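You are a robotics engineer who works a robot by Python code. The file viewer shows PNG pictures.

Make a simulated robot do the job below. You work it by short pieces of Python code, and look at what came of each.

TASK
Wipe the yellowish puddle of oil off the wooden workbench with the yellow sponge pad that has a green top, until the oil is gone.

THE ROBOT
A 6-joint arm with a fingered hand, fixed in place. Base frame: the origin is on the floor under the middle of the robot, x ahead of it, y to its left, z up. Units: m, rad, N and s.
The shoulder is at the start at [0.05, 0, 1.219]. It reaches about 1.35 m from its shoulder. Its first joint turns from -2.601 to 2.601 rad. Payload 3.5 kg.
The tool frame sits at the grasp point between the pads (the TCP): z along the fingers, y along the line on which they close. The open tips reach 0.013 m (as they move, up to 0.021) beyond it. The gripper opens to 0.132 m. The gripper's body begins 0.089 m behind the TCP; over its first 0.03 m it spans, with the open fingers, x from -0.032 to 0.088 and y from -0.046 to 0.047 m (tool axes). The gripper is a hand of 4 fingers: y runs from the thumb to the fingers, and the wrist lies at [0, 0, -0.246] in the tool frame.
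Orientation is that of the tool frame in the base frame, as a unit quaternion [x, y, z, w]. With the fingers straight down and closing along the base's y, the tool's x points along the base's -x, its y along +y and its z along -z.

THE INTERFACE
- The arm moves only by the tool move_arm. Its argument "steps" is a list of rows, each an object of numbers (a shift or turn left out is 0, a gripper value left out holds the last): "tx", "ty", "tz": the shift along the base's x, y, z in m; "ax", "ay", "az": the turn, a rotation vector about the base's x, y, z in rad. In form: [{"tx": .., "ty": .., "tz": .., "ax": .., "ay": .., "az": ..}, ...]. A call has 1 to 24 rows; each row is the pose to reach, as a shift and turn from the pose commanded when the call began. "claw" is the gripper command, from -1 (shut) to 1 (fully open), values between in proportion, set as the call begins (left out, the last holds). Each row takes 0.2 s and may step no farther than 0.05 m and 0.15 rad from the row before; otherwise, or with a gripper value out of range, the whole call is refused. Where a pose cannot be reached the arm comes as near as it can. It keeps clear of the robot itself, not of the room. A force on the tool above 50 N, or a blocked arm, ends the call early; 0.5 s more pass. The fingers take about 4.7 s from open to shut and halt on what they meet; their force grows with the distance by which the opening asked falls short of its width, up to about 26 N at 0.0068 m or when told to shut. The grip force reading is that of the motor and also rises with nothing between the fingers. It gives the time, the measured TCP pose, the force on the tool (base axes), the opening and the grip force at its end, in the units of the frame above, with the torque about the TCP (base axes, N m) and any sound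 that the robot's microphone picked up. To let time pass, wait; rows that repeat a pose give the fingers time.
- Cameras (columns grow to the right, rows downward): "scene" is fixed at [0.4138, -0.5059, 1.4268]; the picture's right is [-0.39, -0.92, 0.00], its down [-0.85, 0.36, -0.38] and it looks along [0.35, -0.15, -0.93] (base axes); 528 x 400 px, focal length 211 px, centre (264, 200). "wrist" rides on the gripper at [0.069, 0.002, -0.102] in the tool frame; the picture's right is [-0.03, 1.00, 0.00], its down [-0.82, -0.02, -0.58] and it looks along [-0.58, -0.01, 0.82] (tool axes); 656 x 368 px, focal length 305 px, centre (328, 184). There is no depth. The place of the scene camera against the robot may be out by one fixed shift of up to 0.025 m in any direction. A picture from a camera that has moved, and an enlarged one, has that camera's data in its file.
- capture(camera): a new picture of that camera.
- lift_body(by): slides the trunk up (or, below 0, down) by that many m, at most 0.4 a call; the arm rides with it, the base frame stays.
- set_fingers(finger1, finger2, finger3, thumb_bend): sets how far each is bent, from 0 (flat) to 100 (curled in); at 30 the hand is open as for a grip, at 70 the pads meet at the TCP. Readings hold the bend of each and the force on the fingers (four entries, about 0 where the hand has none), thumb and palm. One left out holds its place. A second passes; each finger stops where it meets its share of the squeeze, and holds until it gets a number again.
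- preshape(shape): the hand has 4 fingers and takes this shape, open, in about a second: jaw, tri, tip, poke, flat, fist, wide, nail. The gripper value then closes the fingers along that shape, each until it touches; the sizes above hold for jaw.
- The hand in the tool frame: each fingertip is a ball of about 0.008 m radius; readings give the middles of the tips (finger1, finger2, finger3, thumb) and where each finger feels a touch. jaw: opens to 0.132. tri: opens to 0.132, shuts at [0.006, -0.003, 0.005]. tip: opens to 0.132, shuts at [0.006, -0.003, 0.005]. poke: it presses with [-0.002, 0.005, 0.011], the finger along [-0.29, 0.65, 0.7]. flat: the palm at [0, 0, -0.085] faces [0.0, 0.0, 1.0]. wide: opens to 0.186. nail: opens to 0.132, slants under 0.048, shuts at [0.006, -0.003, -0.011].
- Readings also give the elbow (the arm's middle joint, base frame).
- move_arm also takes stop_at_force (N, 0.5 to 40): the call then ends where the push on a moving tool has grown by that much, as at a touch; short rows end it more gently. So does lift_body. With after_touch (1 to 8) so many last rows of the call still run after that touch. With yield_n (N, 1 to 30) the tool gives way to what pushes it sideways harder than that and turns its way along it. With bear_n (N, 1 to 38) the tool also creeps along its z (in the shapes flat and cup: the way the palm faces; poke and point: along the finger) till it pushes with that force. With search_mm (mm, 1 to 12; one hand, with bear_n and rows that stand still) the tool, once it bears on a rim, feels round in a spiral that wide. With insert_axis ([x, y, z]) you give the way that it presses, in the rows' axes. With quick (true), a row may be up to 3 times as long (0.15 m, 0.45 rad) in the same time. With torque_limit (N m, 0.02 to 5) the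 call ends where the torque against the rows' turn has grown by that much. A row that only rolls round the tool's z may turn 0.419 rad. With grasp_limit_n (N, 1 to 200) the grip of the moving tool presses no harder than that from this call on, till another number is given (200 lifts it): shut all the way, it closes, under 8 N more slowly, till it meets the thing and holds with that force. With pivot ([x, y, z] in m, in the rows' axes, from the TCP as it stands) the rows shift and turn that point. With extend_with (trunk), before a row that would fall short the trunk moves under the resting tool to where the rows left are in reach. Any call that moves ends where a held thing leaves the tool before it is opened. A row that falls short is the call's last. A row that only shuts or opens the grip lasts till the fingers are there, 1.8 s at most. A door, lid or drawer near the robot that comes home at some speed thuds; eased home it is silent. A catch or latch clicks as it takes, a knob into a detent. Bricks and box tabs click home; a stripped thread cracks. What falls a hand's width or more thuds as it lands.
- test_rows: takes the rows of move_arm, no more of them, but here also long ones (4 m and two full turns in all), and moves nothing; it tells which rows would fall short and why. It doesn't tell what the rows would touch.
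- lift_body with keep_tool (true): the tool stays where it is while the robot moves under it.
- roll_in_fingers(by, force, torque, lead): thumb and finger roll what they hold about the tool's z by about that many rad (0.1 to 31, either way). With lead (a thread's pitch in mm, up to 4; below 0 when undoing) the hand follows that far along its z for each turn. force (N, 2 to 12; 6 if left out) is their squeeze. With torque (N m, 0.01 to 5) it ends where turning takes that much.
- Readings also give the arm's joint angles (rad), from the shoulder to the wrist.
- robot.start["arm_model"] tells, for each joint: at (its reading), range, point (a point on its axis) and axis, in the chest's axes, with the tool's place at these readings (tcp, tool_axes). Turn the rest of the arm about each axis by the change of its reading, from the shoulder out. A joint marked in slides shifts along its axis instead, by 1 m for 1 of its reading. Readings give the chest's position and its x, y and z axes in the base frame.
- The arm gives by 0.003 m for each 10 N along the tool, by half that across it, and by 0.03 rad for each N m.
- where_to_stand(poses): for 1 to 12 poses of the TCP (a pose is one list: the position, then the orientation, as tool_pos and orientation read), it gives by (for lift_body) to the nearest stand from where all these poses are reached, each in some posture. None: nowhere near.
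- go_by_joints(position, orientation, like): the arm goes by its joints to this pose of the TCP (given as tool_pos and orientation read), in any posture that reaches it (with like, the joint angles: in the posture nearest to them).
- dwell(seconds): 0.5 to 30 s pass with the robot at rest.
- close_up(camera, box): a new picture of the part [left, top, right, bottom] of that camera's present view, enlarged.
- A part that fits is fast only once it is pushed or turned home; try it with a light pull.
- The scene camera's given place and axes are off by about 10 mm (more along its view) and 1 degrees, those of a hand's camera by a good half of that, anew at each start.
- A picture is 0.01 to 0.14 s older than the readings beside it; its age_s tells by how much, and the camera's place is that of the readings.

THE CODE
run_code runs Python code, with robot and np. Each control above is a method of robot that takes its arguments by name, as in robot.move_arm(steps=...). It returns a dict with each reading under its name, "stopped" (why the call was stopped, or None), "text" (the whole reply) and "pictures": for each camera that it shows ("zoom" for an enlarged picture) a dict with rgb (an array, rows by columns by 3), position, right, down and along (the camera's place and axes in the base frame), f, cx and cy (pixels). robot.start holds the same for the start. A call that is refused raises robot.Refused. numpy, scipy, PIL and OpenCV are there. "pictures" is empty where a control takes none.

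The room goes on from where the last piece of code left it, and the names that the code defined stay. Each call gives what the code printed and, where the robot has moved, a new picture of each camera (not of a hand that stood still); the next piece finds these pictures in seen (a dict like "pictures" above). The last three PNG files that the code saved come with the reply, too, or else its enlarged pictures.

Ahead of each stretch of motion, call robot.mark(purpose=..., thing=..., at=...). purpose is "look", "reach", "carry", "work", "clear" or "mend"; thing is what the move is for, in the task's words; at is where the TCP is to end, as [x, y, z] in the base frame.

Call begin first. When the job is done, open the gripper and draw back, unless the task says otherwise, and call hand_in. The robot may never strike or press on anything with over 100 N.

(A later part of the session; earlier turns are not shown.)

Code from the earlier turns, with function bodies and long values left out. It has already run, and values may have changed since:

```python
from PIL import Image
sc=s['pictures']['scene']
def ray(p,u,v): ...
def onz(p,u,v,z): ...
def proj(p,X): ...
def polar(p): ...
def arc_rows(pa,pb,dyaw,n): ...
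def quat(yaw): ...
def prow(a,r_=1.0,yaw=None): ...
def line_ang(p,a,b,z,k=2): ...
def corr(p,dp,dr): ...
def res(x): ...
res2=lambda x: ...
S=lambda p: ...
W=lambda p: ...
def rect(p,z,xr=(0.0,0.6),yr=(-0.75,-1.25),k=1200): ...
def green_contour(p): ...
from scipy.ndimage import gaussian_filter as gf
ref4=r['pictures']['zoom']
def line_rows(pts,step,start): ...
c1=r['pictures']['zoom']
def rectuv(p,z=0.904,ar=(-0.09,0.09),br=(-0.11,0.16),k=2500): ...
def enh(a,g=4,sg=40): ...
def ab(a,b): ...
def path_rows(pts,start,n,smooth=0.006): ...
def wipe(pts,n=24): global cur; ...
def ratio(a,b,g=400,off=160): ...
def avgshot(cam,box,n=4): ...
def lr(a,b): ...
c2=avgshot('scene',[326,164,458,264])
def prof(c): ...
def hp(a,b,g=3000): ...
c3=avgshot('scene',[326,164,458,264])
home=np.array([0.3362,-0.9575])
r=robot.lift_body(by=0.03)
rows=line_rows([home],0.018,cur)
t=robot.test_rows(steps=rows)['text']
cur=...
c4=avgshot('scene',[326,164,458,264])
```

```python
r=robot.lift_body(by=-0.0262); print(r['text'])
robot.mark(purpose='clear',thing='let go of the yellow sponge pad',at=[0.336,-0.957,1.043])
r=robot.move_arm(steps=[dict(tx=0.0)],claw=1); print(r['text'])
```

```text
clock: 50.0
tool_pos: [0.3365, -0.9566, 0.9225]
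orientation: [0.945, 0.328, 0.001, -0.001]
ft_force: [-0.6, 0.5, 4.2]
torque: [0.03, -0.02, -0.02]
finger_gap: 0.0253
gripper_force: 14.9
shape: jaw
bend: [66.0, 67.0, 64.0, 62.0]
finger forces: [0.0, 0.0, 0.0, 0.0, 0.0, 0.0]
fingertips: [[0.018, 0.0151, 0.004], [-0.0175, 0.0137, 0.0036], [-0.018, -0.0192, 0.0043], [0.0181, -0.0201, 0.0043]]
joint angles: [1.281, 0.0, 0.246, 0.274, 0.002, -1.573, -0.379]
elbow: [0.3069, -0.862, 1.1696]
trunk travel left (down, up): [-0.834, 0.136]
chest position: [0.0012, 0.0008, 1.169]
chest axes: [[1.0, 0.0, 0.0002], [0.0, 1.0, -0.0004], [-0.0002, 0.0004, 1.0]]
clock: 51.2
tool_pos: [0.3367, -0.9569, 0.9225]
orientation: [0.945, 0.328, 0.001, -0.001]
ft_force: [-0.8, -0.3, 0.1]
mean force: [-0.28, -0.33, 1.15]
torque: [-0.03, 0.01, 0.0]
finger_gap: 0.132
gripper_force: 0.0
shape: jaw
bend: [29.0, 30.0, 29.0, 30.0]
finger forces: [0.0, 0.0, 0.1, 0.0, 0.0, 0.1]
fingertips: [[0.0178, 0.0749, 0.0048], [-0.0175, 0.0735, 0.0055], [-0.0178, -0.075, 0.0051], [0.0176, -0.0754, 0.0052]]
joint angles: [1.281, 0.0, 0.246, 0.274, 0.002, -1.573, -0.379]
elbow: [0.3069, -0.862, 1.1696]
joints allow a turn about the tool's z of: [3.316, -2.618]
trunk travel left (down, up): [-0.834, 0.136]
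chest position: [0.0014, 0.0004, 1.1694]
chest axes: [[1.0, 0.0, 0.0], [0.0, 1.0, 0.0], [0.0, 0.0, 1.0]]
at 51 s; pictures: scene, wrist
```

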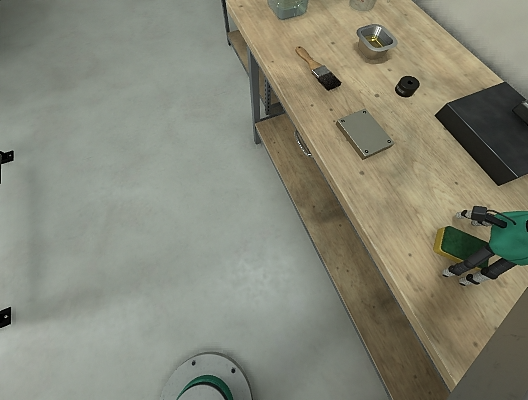

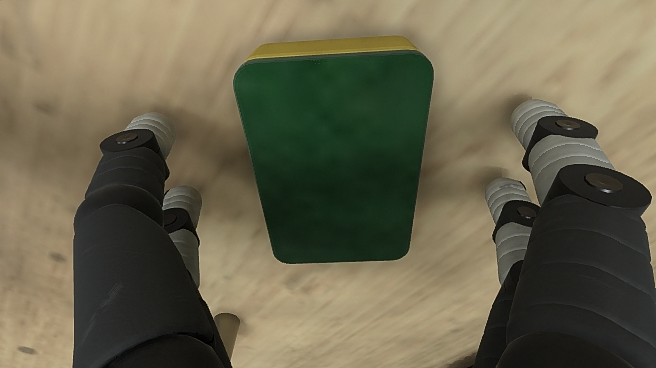

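```python
r=robot.lift_body(by=0.125); print(r['text'])
c5=avgshot('scene',[326,164,458,264]); print(prof(c5))
Image.fromarray(c5['rgb'].astype('u1')).resize((1056,800),Image.LANCZOS).save('a.png')
f=robot.capture(camera='scene')['pictures']['scene']
Image.fromarray(ratio(f,sc,400,128)).resize((1056,800),Image.LANCZOS).save('b.png')
```

```text
clock: 53.1
tool_pos: [0.3364, -0.9574, 1.0473]
orientation: [0.945, 0.328, 0.001, -0.001]
ft_force: [-0.2, 1.0, 0.8]
torque: [0.01, 0.02, 0.0]
finger_gap: 0.132
gripper_force: 0.1
shape: jaw
bend: [30.0, 30.0, 29.0, 30.0]
finger forces: [0.0, 0.1, 0.0, 0.1, 0.0, 0.0]
fingertips: [[0.0176, 0.0745, 0.0049], [-0.0175, 0.0735, 0.0055], [-0.0183, -0.074, 0.006], [0.0176, -0.0741, 0.0058]]
joint angles: [1.281, 0.0, 0.246, 0.274, 0.002, -1.573, -0.379]
elbow: [0.3074, -0.862, 1.2947]
trunk travel left (down, up): [-0.959, 0.011]
chest position: [0.0004, 0.0002, 1.294]
chest axes: [[1.0, 0.0, 0.0], [0.0, 1.0, 0.0001], [0.0, -0.0001, 1.0]]
[-0.2 -0.1 -0.1  0.3 -0.1 -0.2 -0.  -0.1  0.  -0.4 -0.8 -0.8 -0.7 -0.7
 -0.5 -0.9  1.7]
at 53 s; pictures: scene, wrist, a.png, b.png
```

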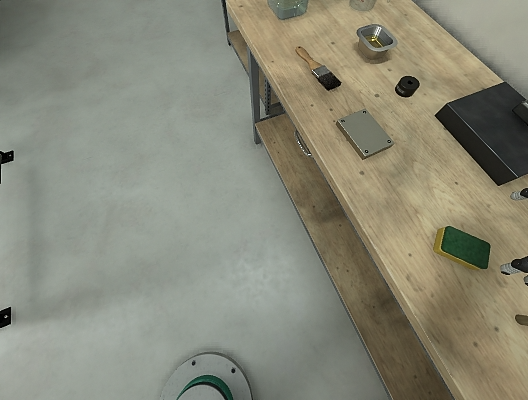

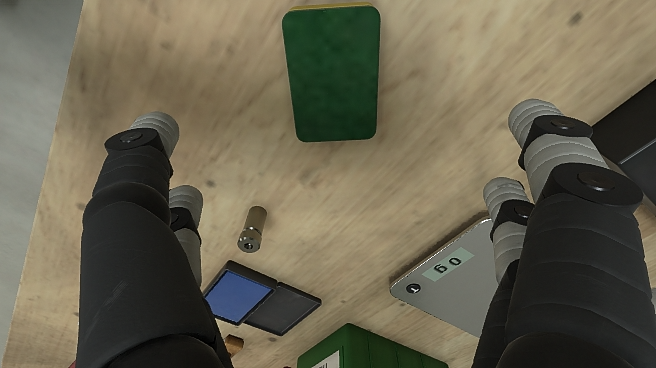

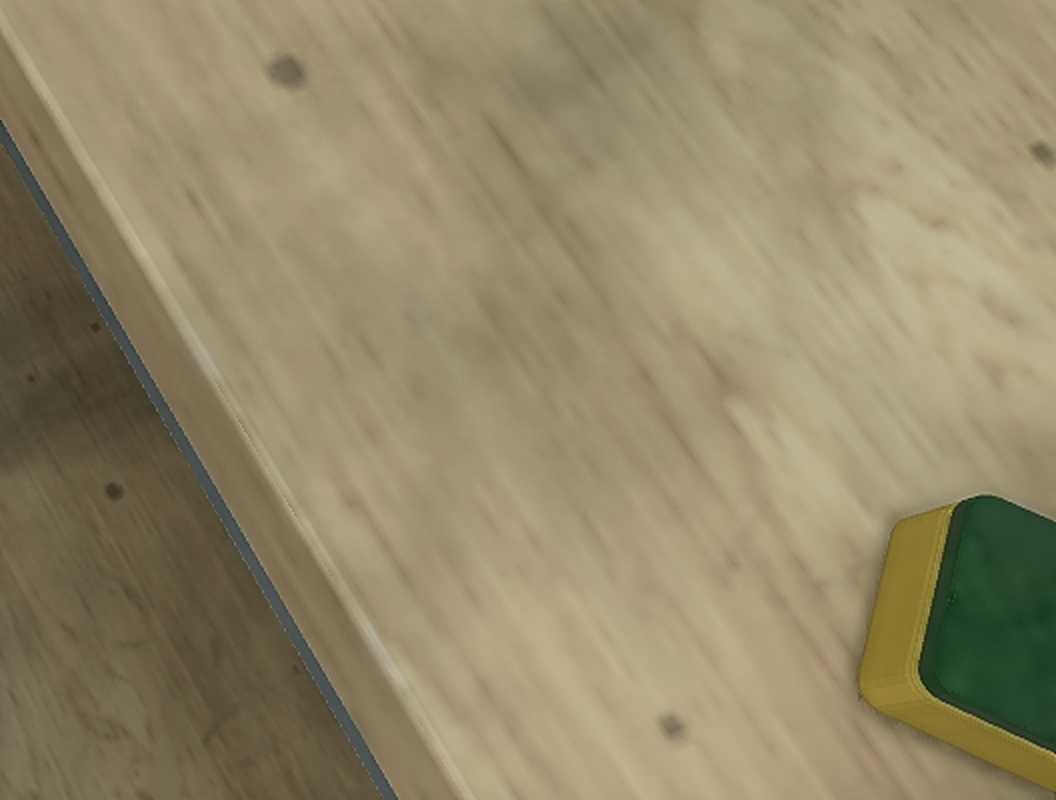

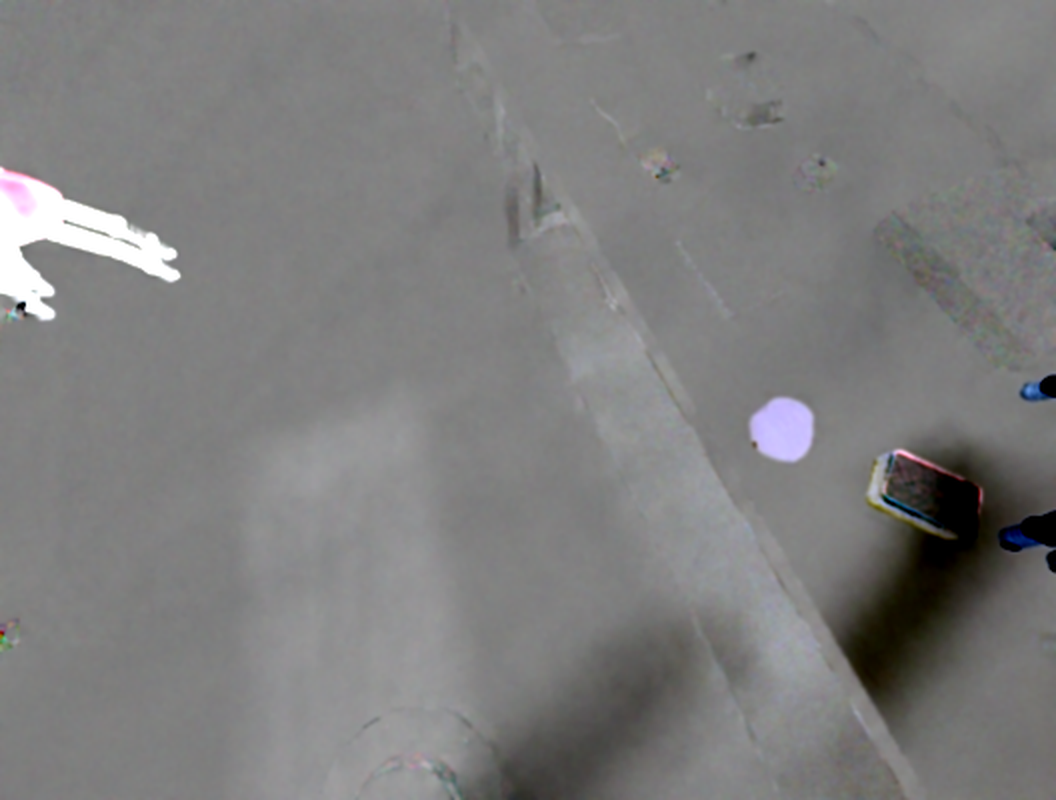

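```python
robot.dwell(seconds=10)
c6=avgshot('scene',[326,164,458,264]); print(prof(c6))
Image.fromarray(np.hstack([ratio(c6,c5,4000,128),ratio(c6,ref4,1500,128)])).resize((1584,600),Image.LANCZOS).save('a.png')
```

```text
[-0.2 -0.2 -0.1  0.2  0.  -0.1 -0.   0.   0.   0.1  0.1 -0.2  0.   0.1
  0.3  0.   2.5]
at 63 s; pictures: scene, wrist, a.png
```

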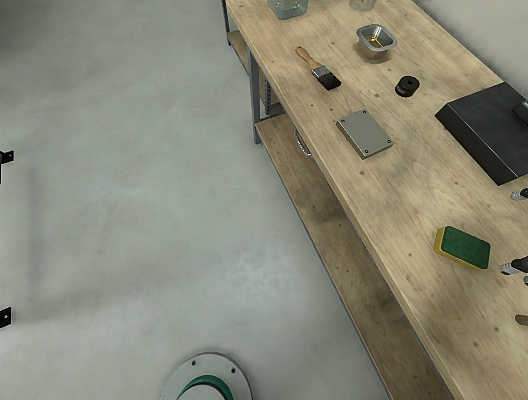

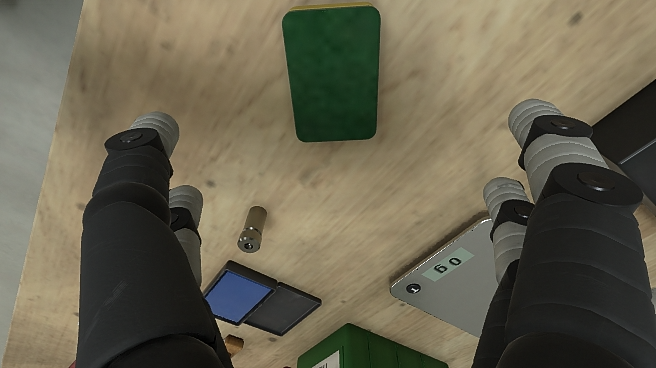

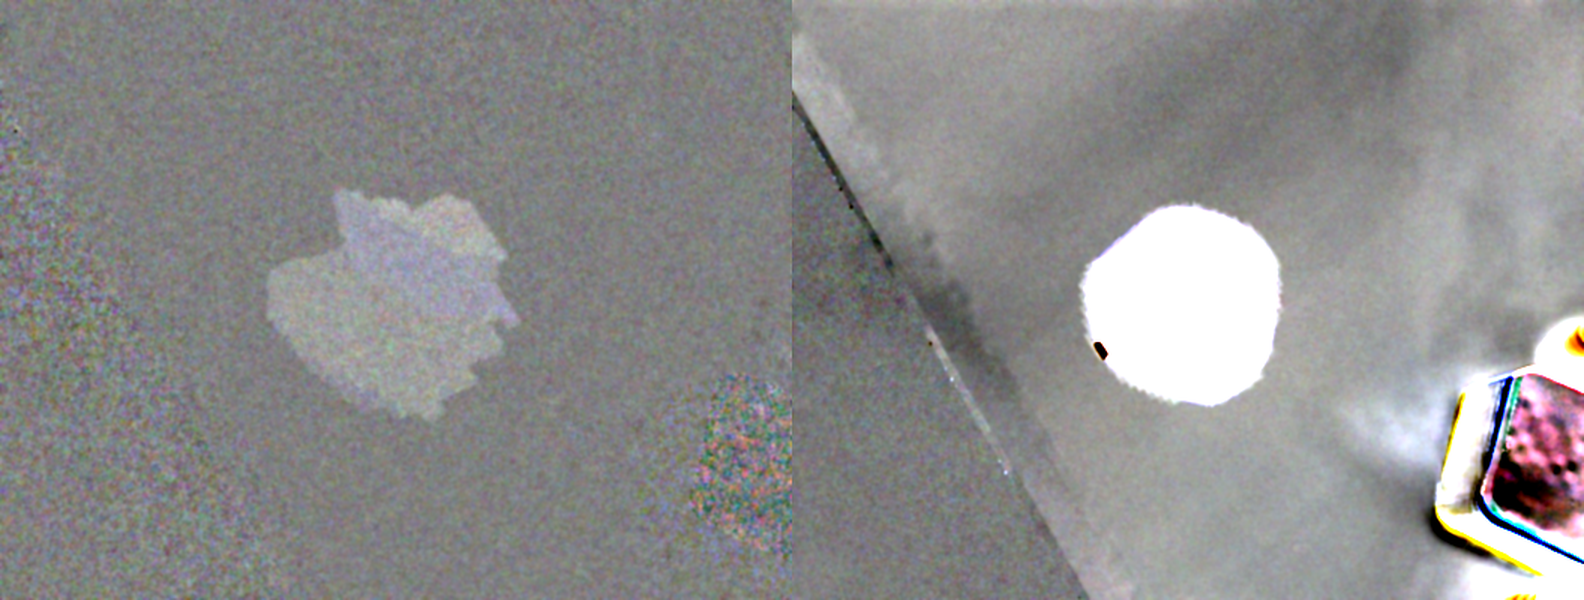

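Request:
hand_in()

```text
Handed in.
```

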